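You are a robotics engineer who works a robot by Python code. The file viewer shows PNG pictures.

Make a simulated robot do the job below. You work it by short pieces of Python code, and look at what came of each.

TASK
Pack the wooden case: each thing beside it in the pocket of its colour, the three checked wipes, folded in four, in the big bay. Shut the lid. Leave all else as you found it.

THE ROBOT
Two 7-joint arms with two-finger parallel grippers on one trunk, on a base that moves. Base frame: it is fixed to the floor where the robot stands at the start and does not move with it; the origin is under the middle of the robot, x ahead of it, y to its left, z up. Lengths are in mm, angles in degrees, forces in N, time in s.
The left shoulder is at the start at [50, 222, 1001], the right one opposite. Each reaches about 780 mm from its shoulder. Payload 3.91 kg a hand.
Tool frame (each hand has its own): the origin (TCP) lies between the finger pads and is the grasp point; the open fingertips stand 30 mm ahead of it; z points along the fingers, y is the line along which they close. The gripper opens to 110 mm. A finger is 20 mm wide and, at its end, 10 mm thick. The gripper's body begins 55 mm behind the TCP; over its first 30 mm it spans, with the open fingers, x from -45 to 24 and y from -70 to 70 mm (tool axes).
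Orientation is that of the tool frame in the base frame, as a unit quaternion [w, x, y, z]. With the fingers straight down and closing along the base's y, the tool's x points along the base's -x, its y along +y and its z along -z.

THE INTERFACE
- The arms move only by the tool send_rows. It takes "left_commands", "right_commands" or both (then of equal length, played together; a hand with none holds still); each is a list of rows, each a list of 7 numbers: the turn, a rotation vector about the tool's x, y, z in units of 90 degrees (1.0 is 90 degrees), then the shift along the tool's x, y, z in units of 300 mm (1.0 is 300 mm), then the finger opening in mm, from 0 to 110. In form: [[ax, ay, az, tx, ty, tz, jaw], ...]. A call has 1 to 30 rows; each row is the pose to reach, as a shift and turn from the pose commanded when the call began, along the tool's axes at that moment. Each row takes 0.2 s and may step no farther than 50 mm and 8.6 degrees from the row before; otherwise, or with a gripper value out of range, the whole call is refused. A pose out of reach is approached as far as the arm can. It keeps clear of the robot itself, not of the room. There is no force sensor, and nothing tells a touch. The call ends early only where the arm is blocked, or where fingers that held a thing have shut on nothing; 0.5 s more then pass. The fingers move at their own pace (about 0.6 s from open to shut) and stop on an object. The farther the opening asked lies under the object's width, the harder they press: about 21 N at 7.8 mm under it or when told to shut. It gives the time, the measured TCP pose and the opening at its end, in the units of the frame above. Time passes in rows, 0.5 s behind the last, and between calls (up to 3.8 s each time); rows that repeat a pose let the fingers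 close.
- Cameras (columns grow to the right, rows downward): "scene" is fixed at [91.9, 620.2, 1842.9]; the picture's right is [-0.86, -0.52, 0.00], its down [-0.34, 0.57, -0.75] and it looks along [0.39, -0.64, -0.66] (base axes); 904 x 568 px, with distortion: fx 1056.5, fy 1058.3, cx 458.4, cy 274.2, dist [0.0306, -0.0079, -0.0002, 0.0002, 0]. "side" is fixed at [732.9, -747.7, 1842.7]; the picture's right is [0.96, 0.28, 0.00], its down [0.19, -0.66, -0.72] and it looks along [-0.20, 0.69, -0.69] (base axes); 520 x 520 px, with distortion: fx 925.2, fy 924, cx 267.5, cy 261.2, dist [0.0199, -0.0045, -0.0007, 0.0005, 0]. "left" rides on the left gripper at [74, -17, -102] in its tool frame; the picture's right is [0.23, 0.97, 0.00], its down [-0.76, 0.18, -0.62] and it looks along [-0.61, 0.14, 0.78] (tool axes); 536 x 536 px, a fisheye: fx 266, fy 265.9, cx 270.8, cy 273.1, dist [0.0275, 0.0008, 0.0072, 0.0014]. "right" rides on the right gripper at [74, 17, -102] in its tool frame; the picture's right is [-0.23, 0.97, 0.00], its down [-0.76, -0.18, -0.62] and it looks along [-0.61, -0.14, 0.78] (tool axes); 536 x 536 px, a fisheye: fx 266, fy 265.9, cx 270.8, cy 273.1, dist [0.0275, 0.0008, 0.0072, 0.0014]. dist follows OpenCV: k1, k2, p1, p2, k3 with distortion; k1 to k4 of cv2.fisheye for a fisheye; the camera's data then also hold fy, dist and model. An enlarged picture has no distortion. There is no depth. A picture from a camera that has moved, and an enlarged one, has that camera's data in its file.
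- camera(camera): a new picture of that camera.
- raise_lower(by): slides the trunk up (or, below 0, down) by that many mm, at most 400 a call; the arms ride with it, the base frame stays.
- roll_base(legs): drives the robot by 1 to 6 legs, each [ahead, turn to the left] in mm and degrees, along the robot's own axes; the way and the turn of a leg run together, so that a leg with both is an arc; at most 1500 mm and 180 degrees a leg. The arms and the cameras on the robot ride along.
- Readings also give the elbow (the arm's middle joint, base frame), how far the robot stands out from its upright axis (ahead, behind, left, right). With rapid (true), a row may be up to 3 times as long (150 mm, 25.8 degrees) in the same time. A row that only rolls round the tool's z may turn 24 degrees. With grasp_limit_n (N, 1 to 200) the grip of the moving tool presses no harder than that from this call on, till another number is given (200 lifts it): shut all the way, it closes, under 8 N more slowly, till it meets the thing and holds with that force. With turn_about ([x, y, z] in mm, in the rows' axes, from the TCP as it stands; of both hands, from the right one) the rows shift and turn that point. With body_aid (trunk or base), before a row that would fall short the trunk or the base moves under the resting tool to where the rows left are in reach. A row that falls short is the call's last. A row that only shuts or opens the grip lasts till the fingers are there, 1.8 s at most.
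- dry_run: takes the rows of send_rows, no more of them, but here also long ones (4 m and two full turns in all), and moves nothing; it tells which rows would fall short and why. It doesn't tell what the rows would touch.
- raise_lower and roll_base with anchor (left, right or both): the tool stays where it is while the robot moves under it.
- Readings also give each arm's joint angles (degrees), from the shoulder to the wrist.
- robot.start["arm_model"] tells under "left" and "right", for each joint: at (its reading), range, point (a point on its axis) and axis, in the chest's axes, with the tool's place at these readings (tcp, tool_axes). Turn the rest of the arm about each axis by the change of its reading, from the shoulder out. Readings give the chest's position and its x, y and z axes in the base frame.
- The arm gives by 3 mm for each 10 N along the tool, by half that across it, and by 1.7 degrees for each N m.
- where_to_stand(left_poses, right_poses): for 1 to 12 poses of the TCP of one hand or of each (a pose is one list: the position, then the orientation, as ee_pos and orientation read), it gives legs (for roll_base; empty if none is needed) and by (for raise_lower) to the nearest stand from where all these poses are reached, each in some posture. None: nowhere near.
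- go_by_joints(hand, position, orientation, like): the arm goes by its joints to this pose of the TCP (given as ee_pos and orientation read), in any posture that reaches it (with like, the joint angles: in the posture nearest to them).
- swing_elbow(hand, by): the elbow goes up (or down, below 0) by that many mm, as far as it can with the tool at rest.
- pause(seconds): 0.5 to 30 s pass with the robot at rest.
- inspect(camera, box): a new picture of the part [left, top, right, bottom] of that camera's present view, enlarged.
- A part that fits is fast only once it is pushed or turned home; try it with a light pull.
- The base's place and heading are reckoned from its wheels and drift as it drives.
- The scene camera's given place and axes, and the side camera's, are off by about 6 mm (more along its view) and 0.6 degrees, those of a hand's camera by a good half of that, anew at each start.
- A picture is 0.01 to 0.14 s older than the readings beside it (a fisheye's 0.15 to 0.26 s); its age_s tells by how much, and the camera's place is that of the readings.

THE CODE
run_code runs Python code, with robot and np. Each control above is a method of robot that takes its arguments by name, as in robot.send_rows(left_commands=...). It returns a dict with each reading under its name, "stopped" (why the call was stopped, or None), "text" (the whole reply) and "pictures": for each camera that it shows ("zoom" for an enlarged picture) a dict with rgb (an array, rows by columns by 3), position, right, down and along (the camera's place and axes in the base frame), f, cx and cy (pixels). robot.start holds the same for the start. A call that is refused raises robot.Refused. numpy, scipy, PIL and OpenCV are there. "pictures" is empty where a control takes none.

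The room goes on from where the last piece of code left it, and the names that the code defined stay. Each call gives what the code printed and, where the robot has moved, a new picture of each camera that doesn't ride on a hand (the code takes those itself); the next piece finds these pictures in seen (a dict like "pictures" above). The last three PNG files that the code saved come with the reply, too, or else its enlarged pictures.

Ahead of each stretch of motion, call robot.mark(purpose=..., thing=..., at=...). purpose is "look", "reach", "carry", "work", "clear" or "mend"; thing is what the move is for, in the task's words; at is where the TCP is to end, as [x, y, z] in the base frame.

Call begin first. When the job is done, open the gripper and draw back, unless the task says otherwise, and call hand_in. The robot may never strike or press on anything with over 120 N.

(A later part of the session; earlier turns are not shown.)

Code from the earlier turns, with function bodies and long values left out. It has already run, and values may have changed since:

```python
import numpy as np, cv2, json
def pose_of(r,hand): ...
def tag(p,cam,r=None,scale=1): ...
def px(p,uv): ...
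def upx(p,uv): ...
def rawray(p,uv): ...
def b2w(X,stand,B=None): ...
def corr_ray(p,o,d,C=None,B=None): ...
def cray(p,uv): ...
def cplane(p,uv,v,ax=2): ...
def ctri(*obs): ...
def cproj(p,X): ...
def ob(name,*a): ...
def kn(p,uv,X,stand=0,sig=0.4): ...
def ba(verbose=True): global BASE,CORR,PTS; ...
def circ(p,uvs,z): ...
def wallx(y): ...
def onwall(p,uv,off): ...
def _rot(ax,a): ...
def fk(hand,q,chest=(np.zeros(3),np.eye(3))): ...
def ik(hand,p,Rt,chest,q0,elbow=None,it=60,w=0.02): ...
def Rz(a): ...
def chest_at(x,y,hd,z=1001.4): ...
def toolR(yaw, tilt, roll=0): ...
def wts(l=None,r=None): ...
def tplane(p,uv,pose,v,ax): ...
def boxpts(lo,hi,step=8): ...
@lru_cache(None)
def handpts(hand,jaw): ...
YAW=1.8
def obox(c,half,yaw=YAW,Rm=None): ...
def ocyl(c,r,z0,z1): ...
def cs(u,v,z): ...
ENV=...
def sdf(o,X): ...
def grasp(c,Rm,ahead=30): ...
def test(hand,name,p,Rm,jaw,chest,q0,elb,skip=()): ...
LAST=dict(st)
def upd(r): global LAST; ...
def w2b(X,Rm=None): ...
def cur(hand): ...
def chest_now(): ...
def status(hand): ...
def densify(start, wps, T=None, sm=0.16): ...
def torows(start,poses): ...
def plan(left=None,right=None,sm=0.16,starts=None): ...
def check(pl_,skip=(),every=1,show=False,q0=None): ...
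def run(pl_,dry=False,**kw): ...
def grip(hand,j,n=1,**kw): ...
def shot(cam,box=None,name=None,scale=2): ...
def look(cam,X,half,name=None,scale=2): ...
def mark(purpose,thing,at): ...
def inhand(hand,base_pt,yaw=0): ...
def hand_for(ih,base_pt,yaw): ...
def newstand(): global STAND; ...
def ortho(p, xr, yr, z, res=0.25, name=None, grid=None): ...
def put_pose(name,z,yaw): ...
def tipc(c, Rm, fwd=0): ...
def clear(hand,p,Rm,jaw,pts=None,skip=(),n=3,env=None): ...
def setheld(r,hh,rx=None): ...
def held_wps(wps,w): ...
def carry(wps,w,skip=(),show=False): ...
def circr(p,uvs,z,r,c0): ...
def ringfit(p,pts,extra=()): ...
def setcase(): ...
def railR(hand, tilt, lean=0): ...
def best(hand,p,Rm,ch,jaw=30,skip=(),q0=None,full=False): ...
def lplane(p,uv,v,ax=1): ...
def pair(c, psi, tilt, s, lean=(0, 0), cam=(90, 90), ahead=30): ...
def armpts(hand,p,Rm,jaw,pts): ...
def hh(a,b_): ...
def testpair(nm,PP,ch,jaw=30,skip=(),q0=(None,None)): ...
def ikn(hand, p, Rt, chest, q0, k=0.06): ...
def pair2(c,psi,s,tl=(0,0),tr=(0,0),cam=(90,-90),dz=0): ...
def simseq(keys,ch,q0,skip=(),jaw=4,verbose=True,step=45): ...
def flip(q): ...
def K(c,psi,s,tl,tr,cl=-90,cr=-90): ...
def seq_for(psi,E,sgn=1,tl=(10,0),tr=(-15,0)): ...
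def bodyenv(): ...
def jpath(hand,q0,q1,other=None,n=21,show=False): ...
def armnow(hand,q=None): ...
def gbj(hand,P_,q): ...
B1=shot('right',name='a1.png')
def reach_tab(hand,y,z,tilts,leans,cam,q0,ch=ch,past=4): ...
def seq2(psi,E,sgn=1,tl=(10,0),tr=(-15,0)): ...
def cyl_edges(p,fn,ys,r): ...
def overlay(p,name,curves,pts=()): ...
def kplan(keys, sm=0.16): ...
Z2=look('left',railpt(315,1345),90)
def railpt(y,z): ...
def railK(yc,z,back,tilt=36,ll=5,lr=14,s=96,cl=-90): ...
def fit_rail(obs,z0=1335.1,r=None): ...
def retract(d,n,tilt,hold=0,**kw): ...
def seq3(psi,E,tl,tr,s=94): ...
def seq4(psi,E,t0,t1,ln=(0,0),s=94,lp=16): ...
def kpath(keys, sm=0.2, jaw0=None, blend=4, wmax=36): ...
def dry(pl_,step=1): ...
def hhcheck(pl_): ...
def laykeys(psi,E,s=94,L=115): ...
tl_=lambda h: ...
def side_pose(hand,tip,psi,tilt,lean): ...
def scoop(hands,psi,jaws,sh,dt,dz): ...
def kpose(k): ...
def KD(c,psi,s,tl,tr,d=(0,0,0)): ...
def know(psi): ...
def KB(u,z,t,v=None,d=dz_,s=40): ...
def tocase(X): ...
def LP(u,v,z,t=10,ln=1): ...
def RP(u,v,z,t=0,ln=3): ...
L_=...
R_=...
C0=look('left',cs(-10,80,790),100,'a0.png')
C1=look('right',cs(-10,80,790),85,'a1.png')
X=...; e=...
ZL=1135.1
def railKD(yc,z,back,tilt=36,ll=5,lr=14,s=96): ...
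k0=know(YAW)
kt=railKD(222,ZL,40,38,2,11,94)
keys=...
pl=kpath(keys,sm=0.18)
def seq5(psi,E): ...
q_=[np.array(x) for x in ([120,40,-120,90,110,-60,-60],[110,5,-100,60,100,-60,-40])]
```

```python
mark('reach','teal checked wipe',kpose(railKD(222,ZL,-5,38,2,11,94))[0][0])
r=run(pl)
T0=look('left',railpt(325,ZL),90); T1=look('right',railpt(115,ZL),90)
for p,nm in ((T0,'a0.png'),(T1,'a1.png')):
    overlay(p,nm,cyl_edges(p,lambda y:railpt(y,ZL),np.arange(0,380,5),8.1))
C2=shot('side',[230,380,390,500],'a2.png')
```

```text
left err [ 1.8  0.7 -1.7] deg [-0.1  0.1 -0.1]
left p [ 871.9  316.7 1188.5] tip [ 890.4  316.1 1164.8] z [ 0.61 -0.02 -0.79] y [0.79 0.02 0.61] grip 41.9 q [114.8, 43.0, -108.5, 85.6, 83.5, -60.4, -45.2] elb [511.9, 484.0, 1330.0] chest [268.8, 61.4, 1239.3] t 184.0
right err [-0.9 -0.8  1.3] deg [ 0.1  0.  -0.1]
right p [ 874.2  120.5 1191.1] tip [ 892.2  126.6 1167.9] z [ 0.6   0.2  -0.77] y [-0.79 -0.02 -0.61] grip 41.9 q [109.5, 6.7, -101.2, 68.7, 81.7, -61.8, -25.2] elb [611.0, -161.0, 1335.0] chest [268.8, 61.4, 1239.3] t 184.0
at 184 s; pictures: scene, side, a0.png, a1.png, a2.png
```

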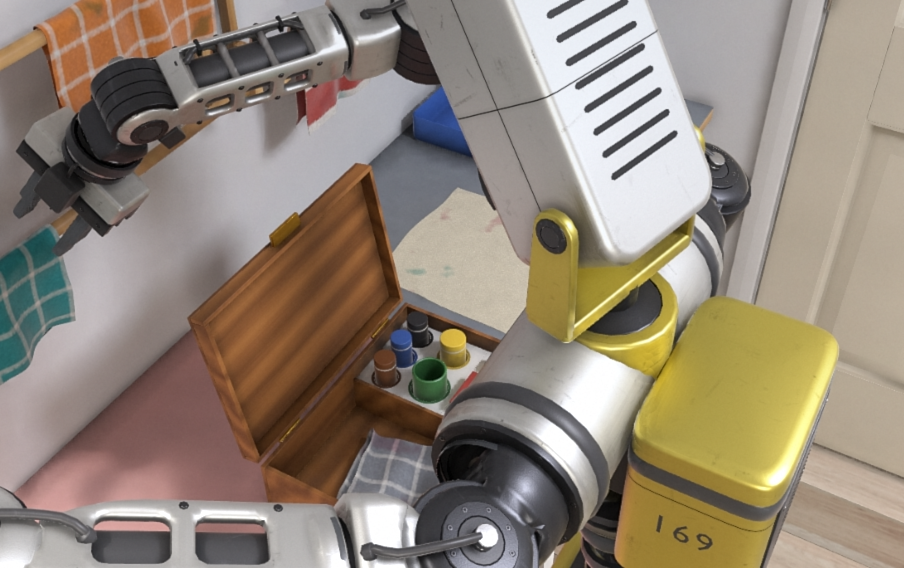

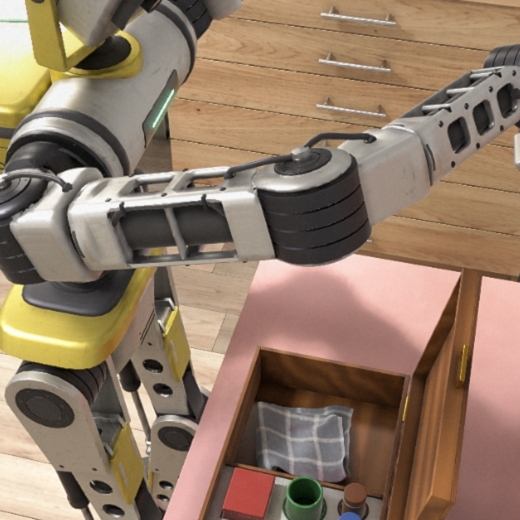

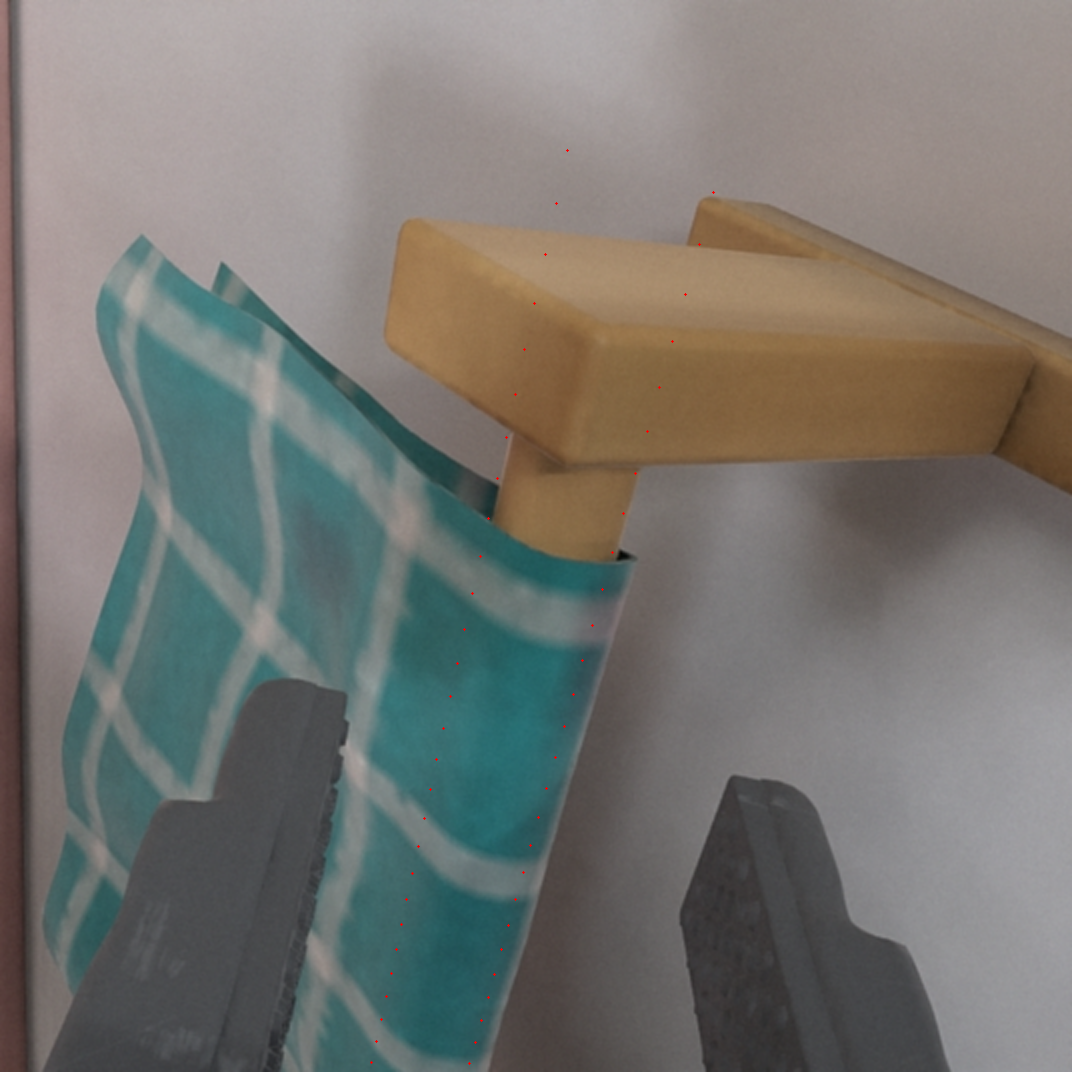

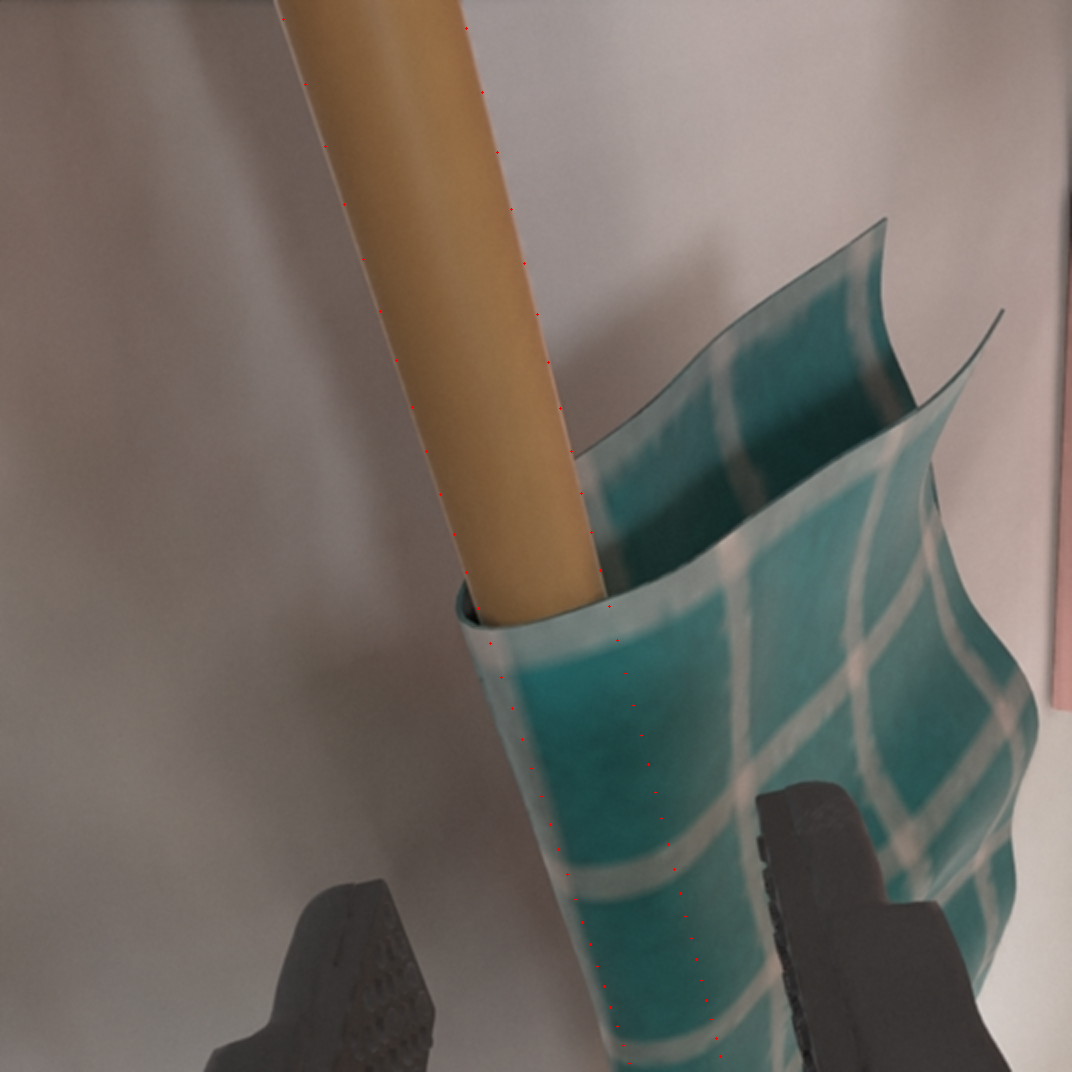

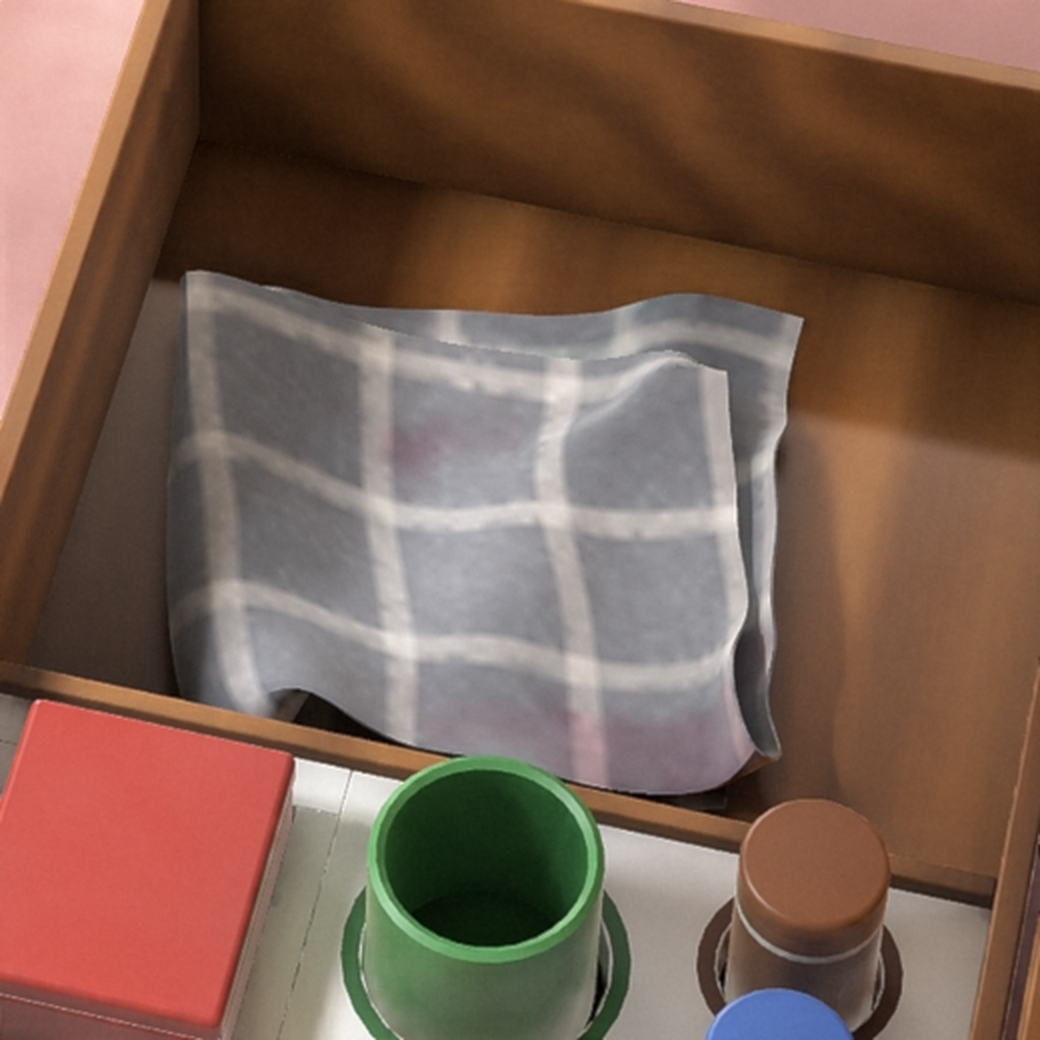

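```python
def on_rail(p,uv,z,r=10.5):
    o,d=cray(p,uv); ts=np.arange(20,500,0.05); X=o+ts[:,None]*d; dx=X[:,0]-(920.7-0.0235*X[:,1]); dz=X[:,2]-z; rr=np.hypot(dx,dz); i=np.argmax(rr<r) if (rr<r).any() else rr.argmin()
    return X[i].round(1),'deg from top toward robot',round(np.degrees(np.arctan2(-dx[i],dz[i]))), round(rr[i],1)
print('right end',on_rail(T1,(520,624),ZL),'stripe',on_rail(T1,(492,660),ZL),'front stripe',on_rail(T1,(735,570),ZL))
print('left end',on_rail(T0,(570,560),ZL),'stripe',on_rail(T0,(618,610),ZL),on_rail(T0,(400,530),ZL))
print(fit_rail([(T0,(512,440)),(T0,(495,520)),(T0,(637,475)),(T0,(618,555))]+[(Z2,(931,480)),(Z2,(921,520)),(Z2,(990,495)),(Z2,(978,535))],ZL,8.1))
print(fit_rail([(T1,(275,5)),(T1,(478,615)),(T1,(460,5)),(T1,(605,590))],ZL,8.1))
for n in ('brk2','brk4','orange'): print(n,ENV[n][1:3])
for t in (24,26,28):
    k=railKD(221,ZL,-5,t,1,9,94); 
    for h,(p,Rm) in zip(('left','right'),kpose(k)):
        q=LAST[h+'_joint angles']
        for _ in range(3): q,e,pts=ikn(h,p,Rm,chest_now(),q)
        print(t,h,q.round(0),round(e),clear(h,p,Rm,42,pts,('teal','railL'),n=3))
```

```text
right end (array([ 913.5,  108.6, 1144.5]), 'deg from top toward robot', 26, np.float64(10.5)) stripe (array([ 919.2,  114. , 1145.5]), 'deg from top toward robot', -7, np.float64(10.5)) front stripe (array([ 897.9,  113.2, 1120.7]), 'deg from top toward robot', 126, np.float64(24.7))
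left end (array([ 908. ,  336.1, 1144.4]), 'deg from top toward robot', 27, np.float64(10.5)) stripe (array([ 920.3,  328.2, 1143. ]), 'deg from top toward robot', -43, np.float64(10.8)) (array([ 898.1,  330.9, 1123.9]), 'deg from top toward robot', 127, np.float64(18.6))
(array([-2.29,  3.35,  8.  ]), array([-0.37, -0.42, -0.5 , -0.08,  0.05, -1.36, -1.13,  0.03]))
(array([-1.97,  2.19,  8.  ]), array([-0.01,  0.01, -0.02,  0.02]))
brk2 (array([ 929.25,  368.46, 1140.  ]), array([50.,  8., 20.]))
brk4 (array([ 929.25,  368.46, 1340.  ]), array([50.,  8., 20.]))
orange (array([ 914.77,  -62.21, 1290.  ]), array([ 22., 122.,  64.]))
24 left [ 109.   30. -108.   61.   97.  -69.  -61.] 0 [(12.3, 'drum', 'brk4'), (21.4, 'flange', 'brk4'), (23.4, 'drum', 'railU')]
24 right [102.  -7. -98.  34.  95. -71. -49.] 0 [(7.1, 'cam', 'orange'), (8.9, 'drum', 'orange'), (13.6, 'flange', 'orange')]
26 left [ 109.   32. -108.   64.   95.  -67.  -58.] 0 [(17.8, 'drum', 'brk4'), (26.3, 'flange', 'brk4'), (29.8, 'fore', 'brk4')]
26 right [103.  -5. -98.  39.  93. -69. -46.] 0 [(10.4, 'cam', 'orange'), (14.8, 'drum', 'orange'), (16.9, 'flange', 'orange')]
28 left [ 110.   33. -108.   67.   93.  -65.  -56.] 0 [(23.5, 'drum', 'brk4'), (31.5, 'flange', 'brk4'), (34.1, 'fing', 'brk2')]
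28 right [103.  -3. -99.  44.  91. -67. -43.] 0 [(13.7, 'cam', 'orange'), (19.6, 'body', 'orange'), (20.3, 'flange', 'orange')]
at 184 s; pictures: none, as the robot has not moved
```

```python
def rail_take(yc,z,tilt,ll,lr,s,thing,kpre):
    k2=railKD(yc,z,-5,tilt,ll,lr,s); k1=railKD(yc,z,20,tilt+1,ll,lr,s)
    pl=kpath([(kpre,42,0),(k1,42,80),(k2,42,45)],sm=0.14,blend=3); hhcheck(pl)
    mark('reach',thing,kpose(k2)[0][0]); r=run(pl)
    if r['stopped']: return
    r=grip(['left','right'],0,n=1,grasp_limit_n=8)
    w=[LAST[h+'_grip_width'] for h in('left','right')]
    if not all(16<x<23 for x in w): print('unexpected widths',w); return
    mark('work',thing,kpose(railKD(yc,z,14,tilt,ll,lr,s))[0][0]); r=retract(19,7,tilt); print(r['stopped'])
SK=('teal','railL')
rail_take(222.4,ZL+0.8,28,1,9,94,'teal checked wipe',kt)
T2=look('left',tl_('left'),80,'a0.png'); T3=look('right',tl_('right'),80,'a1.png')
```

```text
start off by [np.float64(2.6), np.float64(1.7)] rows 7
hand-hand (np.float64(115.0), 2) margins {'left': (np.float64(39.0), 'j3', 0), 'right': (np.float64(19.0), 'j2', 5)} clear {'left': (19.3, 'body', 'brk4', 1), 'right': (13.5, 'cam', 'orange', 6)} end q {'left': array([ 109.,   33., -108.,   67.,   93.,  -66.,  -57.]), 'right': array([103.,  -4., -99.,  43.,  91., -67., -43.])}
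left err [-0.7 -0.4  0.5] deg [-0.1  0.1  0. ]
left p [ 900.8  316.3 1158.5] tip [ 914.9  316.  1132. ] z [ 0.47 -0.01 -0.88] y [0.88 0.02 0.47] grip 41.9 q [108.9, 33.6, -106.8, 67.3, 92.5, -66.3, -56.3] elb [549.0, 445.0, 1318.0] chest [268.9, 61.5, 1239.3] t 185.6
right err [ 0.9 -0.8 -0.3] deg [ 0.1 -0.2  0.2]
right p [ 907.1  122.7 1157.3] tip [ 921.   127.8 1131.2] z [ 0.46  0.17 -0.87] y [-0.88 -0.02 -0.47] grip 41.9 q [102.6, -3.4, -97.8, 43.4, 90.3, -67.5, -43.0] elb [616.0, -108.0, 1301.0] chest [268.9, 61.5, 1239.3] t 185.6
left p [ 899.   316.4 1157.3] tip [ 912.8  316.3 1130.6] z [ 0.46 -0.   -0.89] y [0.89 0.02 0.46] grip 18.5 q [108.8, 33.4, -106.8, 67.1, 92.8, -66.9, -56.5] elb [549.0, 444.0, 1317.0] chest [268.2, 61.5, 1239.2] t 187.5
right p [ 904.8  123.4 1156.7] tip [ 918.5  128.5 1130.5] z [ 0.46  0.17 -0.87] y [-0.88 -0.03 -0.47] grip 19.3 q [102.5, -3.5, -97.7, 43.3, 90.5, -67.9, -43.2] elb [616.0, -108.0, 1301.0] chest [268.2, 61.5, 1239.2] t 187.5
STOPPED: stopped in row 7 (left hand): the held thing left the tool; the commanded pose is now the measured one
left p [ 890.9  316.1 1175.1] tip [ 905.   316.  1148.6] z [ 0.47 -0.   -0.88] y [0.88 0.03 0.47] grip 0.0 q [110.8, 34.8, -106.0, 69.7, 92.5, -68.5, -55.3] elb [543.0, 450.0, 1325.0] chest [268.6, 61.4, 1239.3] t 190.1
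right p [ 896.5  123.  1177.4] tip [ 910.3  128.2 1151.3] z [ 0.46  0.17 -0.87] y [-0.88 -0.02 -0.47] grip 10.3 q [104.6, -1.9, -96.4, 46.7, 90.5, -69.6, -41.1] elb [615.0, -116.0, 1312.0] chest [268.6, 61.4, 1239.3] t 190.1
stopped in row 7 (left hand): the held thing left the tool; the commanded pose is now the measured one
at 191 s; pictures: scene, side, a0.png, a1.png
```

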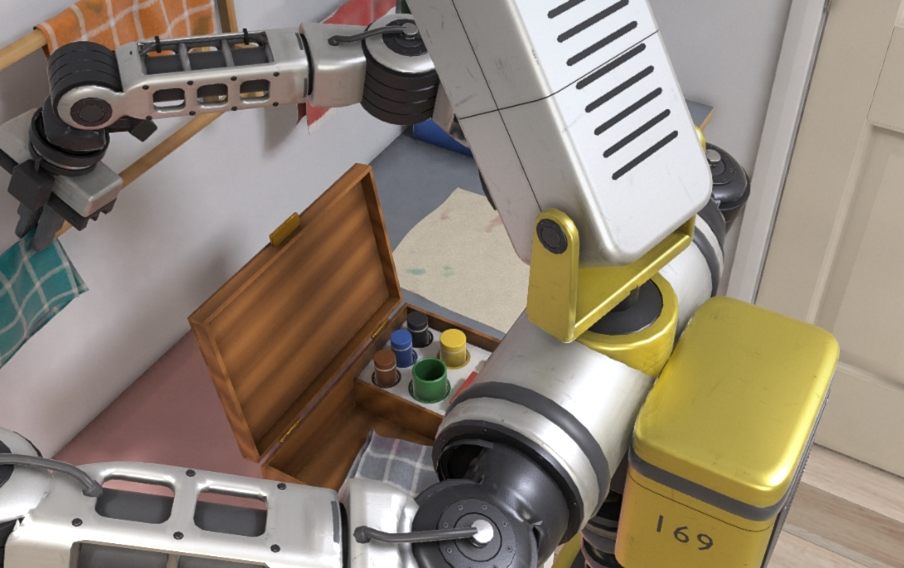

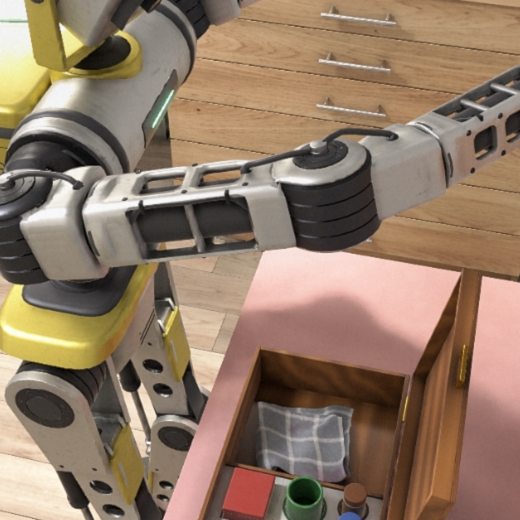

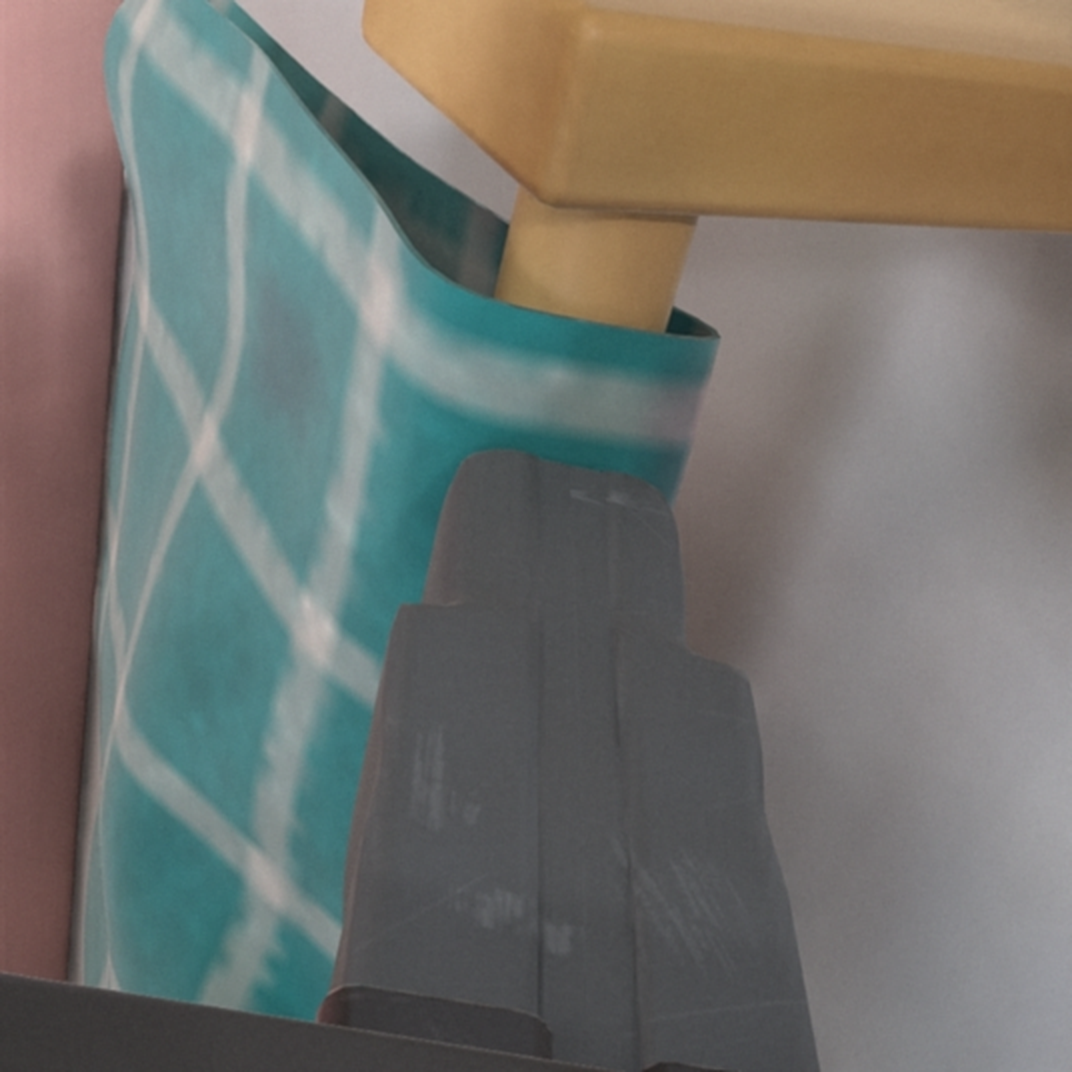

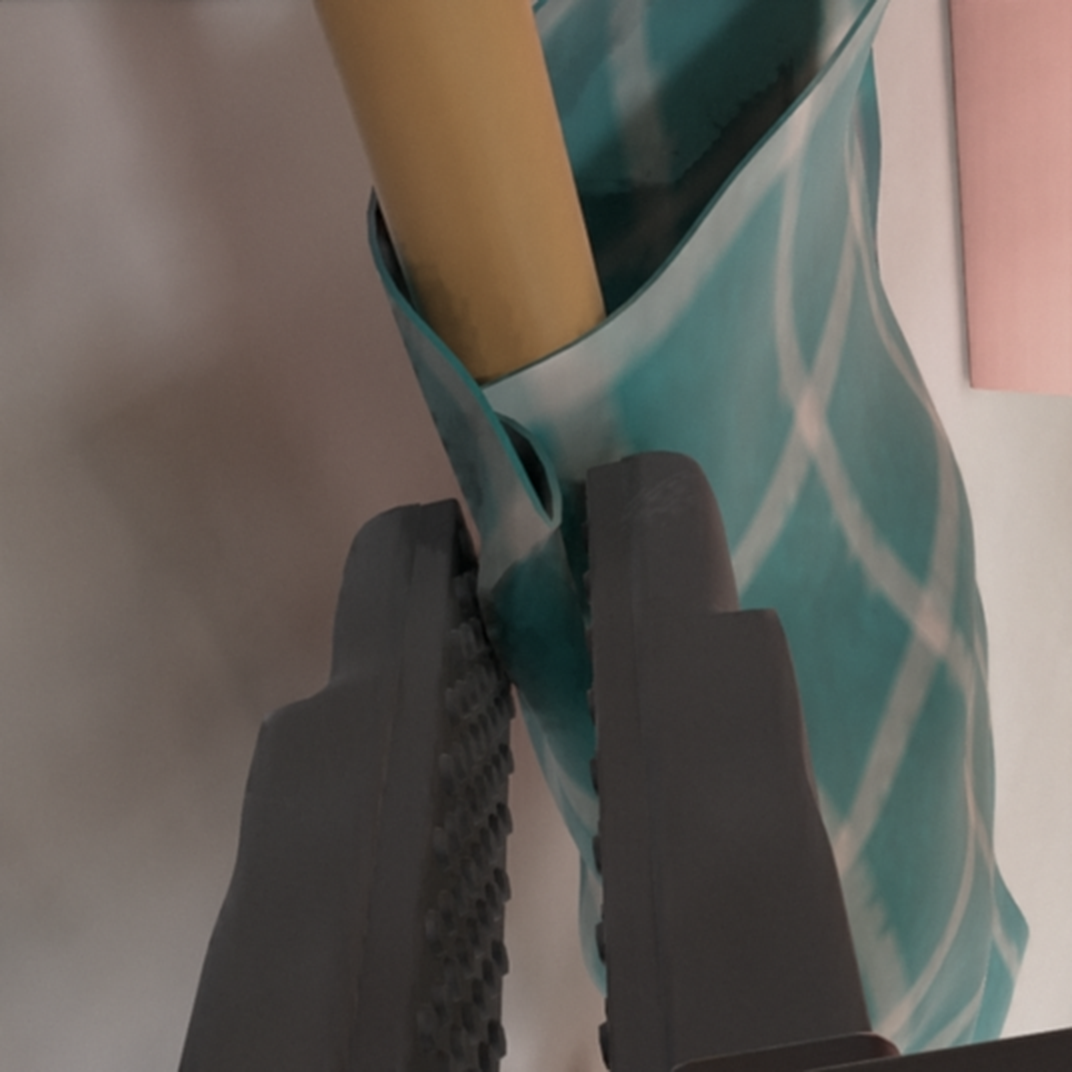

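```python
oL2=[(T0,(512,440)),(T0,(495,520)),(T0,(637,475)),(T0,(618,555)),(T2,(519,188)),(T2,(496,298)),(T2,(696,220)),(T2,(667,330))]
oR2=[(T1,(275,5)),(T1,(478,615)),(T1,(460,5)),(T1,(605,590)),(T3,(316,5)),(T3,(372,185)),(T3,(532,5)),(T3,(604,310))]
print(fit_rail(oL2,ZL,8.1),fit_rail(oR2,ZL,8.1)); print(fit_rail(oL2,ZL),fit_rail(oR2,ZL))
print('stripe',on_rail(T2,(700,405),ZL,13),on_rail(T2,(385,310),ZL))
r_=robot.camera(camera='left'); print({k:v for k,v in r_.items() if 'grip' in k})
T4=shot('left',name='a0.png')
```

```text
(array([-5.45,  6.26,  8.  ]), array([-0.84, -0.89, -0.43, -0.02, -0.09, -0.23, -0.95, -0.65])) (array([-4.04,  4.09,  8.  ]), array([-0.02, -0.01, -0.3 , -0.26, -0.55, -0.17, -0.02, -0.19]))
(array([-7.97,  9.36,  7.38]), array([ 0.01, -0.04, -0.22,  0.18,  0.08, -0.05, -0.13,  0.17])) (array([-5.02,  5.26,  7.82]), array([ 0.04,  0.06,  0.03,  0.06, -0.24,  0.14,  0.03, -0.13]))
stripe (array([ 919.1,  331.3, 1146.5]), 'deg from top toward robot', -28, np.float64(13.0)) (array([ 896. ,  330. , 1126.2]), 'deg from top toward robot', 118, np.float64(19.1))
{}
at 191 s; pictures: a0.png
```

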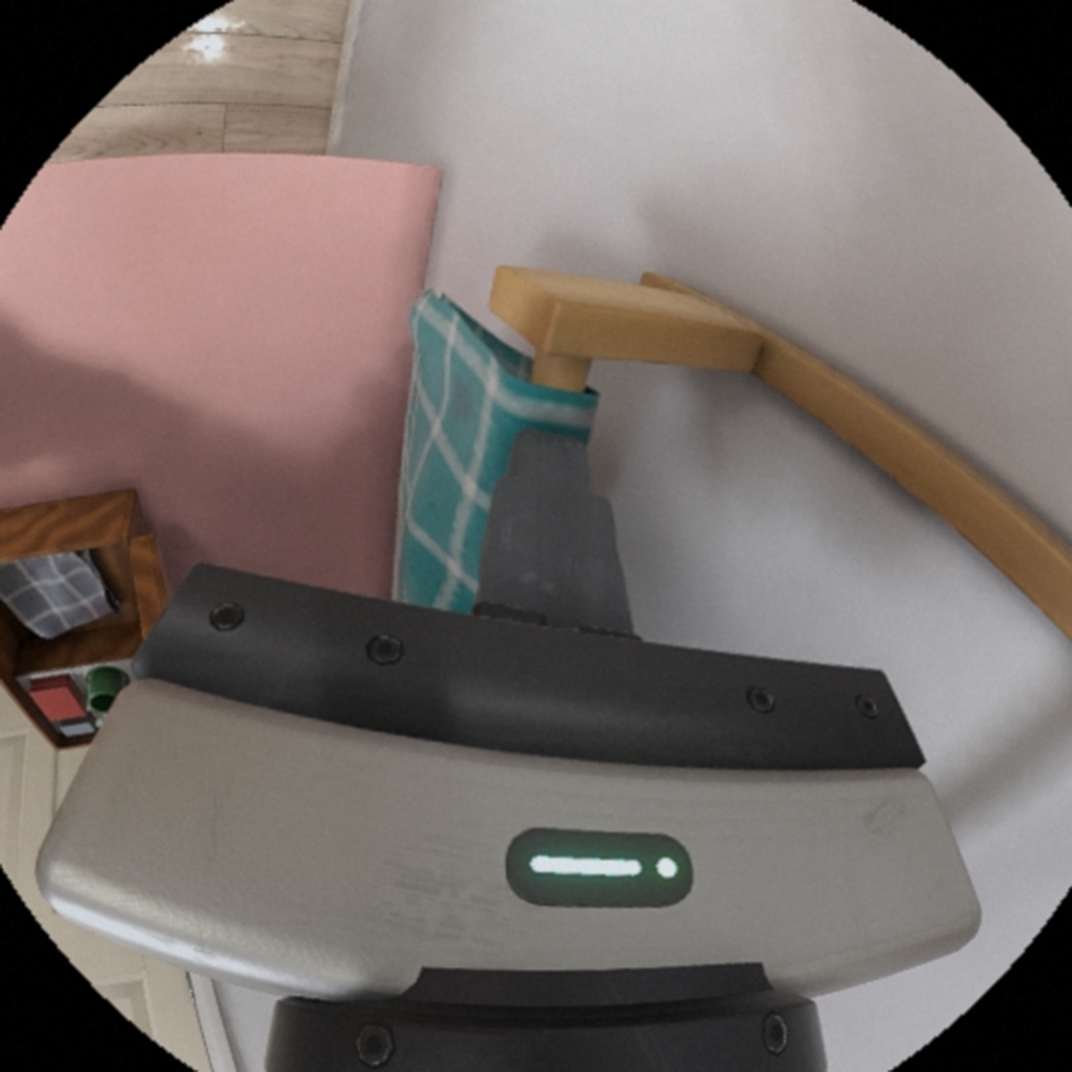

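```python
zax=toolR(1.35,28,0)[:,2]
cL=railpt(316,ZL)+[-4.4,0,5.0]; pL,RL=cur('left'); pR,RR=cur('right')
tg=cL+zax*5.5-30*RL[:,2]; print(tg-pL)
L_=[(pL,RL,38),(pL+(tg-pL)*0.1,RL,38),(pL+(tg-pL)*0.4,RL,38),(pL+(tg-pL)*0.75,RL,38),(tg,RL,38)]
R_=[(pR-zax*d,RR,0) for d in (0,1.5,3,4.5,6)]
mark('mend','teal checked wipe',tg)
r=run(({'left':(pL,RL,0),'right':(pR,RR,0)},{'left':L_,'right':R_}),grasp_limit_n=200)
T5=look('left',tl_('left'),80,'a0.png'); T6=look('right',tl_('right'),80,'a1.png')
```

```text
[  6.48   0.11 -13.34]
left err [ 0.4  0.  -0.5] deg [0. 0. 0.]
left p [ 897.8  316.2 1161.3] tip [ 911.9  316.1 1134.8] z [ 0.47 -0.   -0.88] y [0.88 0.03 0.47] grip 38.0 q [109.0, 34.1, -106.0, 68.3, 91.8, -67.1, -55.7] elb [547.0, 447.0, 1318.0] chest [269.0, 61.4, 1239.3] t 192.7
right err [ 0.2  0.1 -1.4] deg [-0.   0.2  0.1]
right p [ 893.9  123.  1181.3] tip [ 907.6  128.3 1155.1] z [ 0.46  0.17 -0.87] y [-0.88 -0.02 -0.47] grip 7.9 q [105.1, -1.5, -96.2, 47.6, 90.4, -70.1, -40.6] elb [614.0, -118.0, 1315.0] chest [269.0, 61.4, 1239.3] t 192.7
at 193 s; pictures: scene, side, a0.png, a1.png
```

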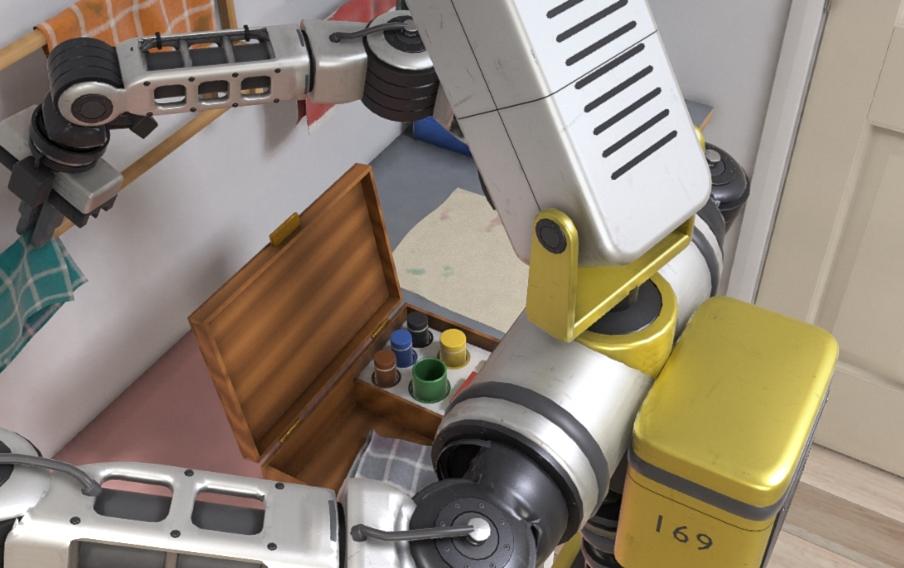

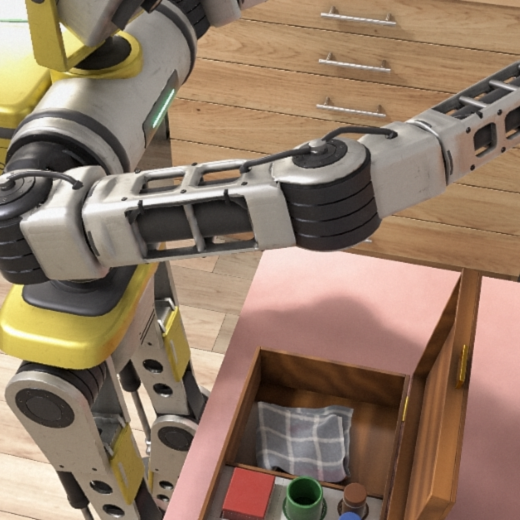

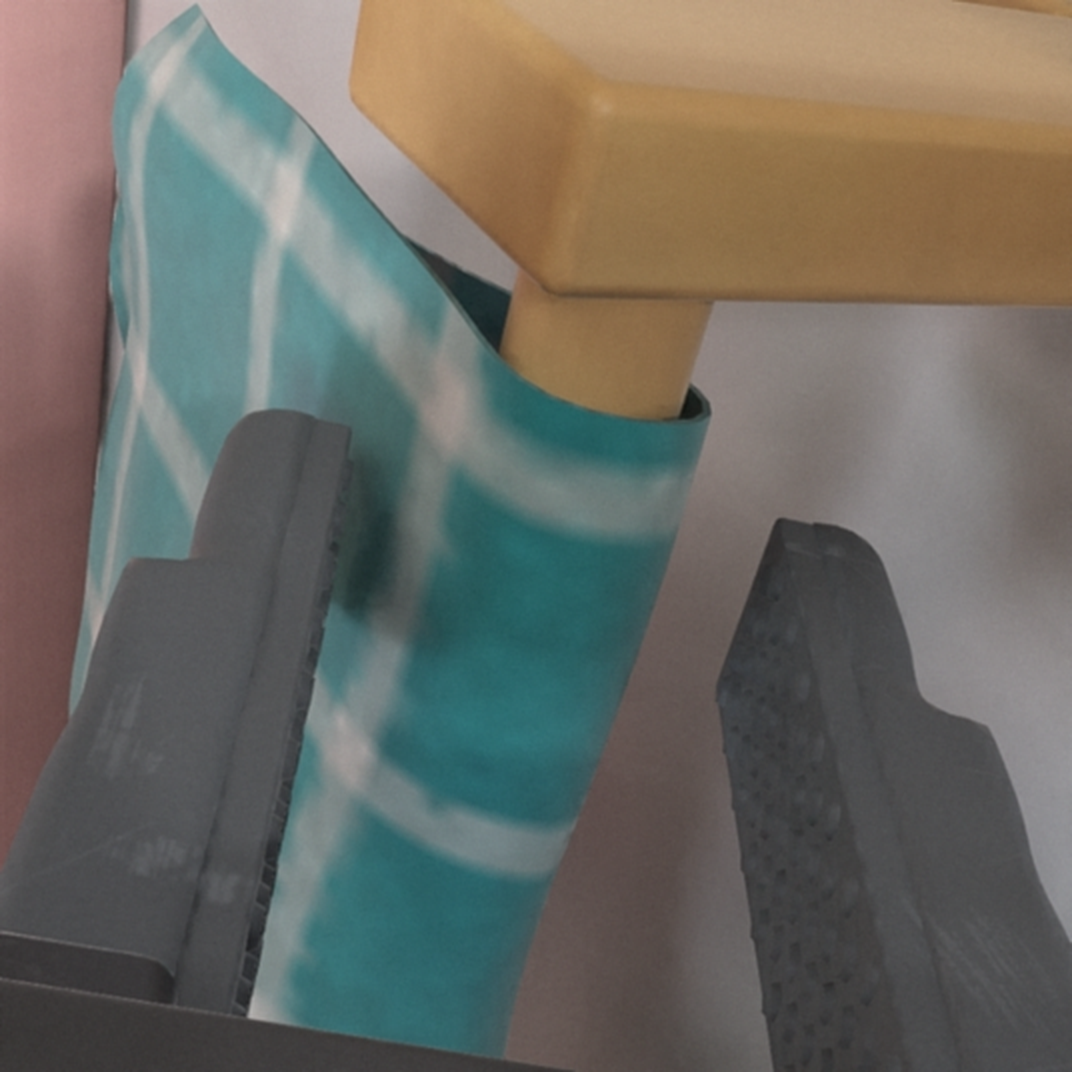

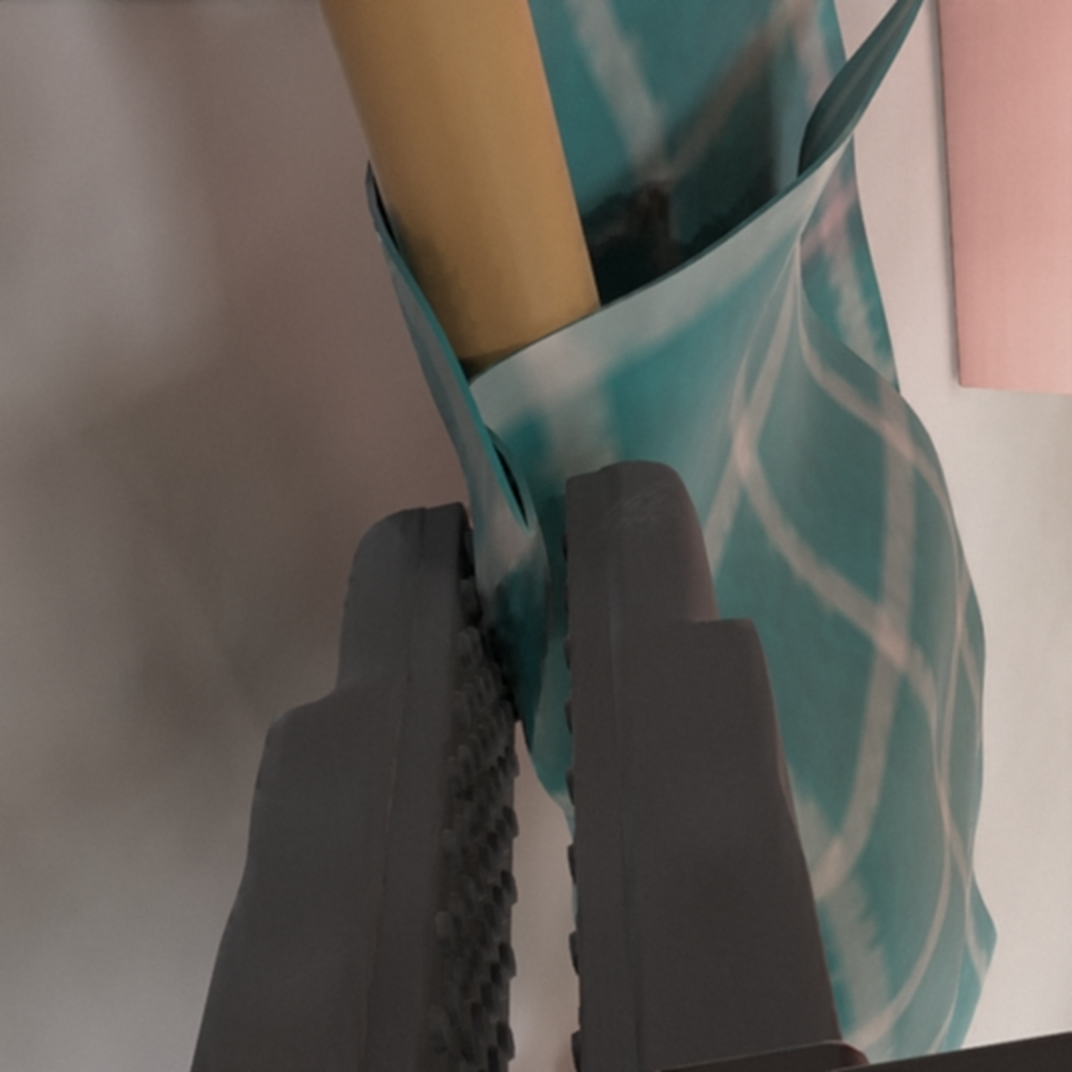

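```python
r=grip('left',0,n=1,grasp_limit_n=200)
T5=look('left',tl_('left'),80,'a2.png')
def retract1(h,ds,tilt,**kw):
    p,Rm=cur(h); t=-(Rm.T@toolR(1.35,tilt,0)[:,2])
    r=upd(robot.send_rows(**{h+'_commands':[[0,0,0,*map(float,t*d/300),0.] for d in ds]},**kw)); status(h); return r
if 15<LAST['left_grip_width']<22:
    r=retract1('left',[3,6,8.5,11,13,15,17,19],28); status('right')
T5=look('left',tl_('left'),80,'a0.png'); T6=look('right',tl_('right'),80,'a1.png')
```

```text
left p [ 896.7  316.2 1161.1] tip [ 910.7  316.1 1134.6] z [ 0.47 -0.01 -0.88] y [0.88 0.03 0.47] grip 18.2 q [109.0, 34.2, -106.0, 68.4, 91.9, -67.2, -55.6] elb [547.0, 448.0, 1318.0] chest [268.7, 61.3, 1239.2] t 194.0
left p [ 888.7  316.1 1178.7] tip [ 902.8  315.9 1152.2] z [ 0.47 -0.01 -0.88] y [0.88 0.02 0.47] grip 2.3 q [110.9, 35.3, -105.2, 70.4, 92.0, -69.2, -55.0] elb [541.0, 452.0, 1325.0] chest [268.8, 61.4, 1239.2] t 196.9
right p [ 893.8  123.2 1181.3] tip [ 907.5  128.5 1155.1] z [ 0.46  0.17 -0.87] y [-0.88 -0.02 -0.47] grip 7.9 q [105.1, -1.6, -96.2, 47.6, 90.4, -70.1, -40.6] elb [614.0, -118.0, 1315.0] chest [268.8, 61.4, 1239.2] t 196.9
at 198 s; pictures: scene, side, a2.png, a0.png, a1.png
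```

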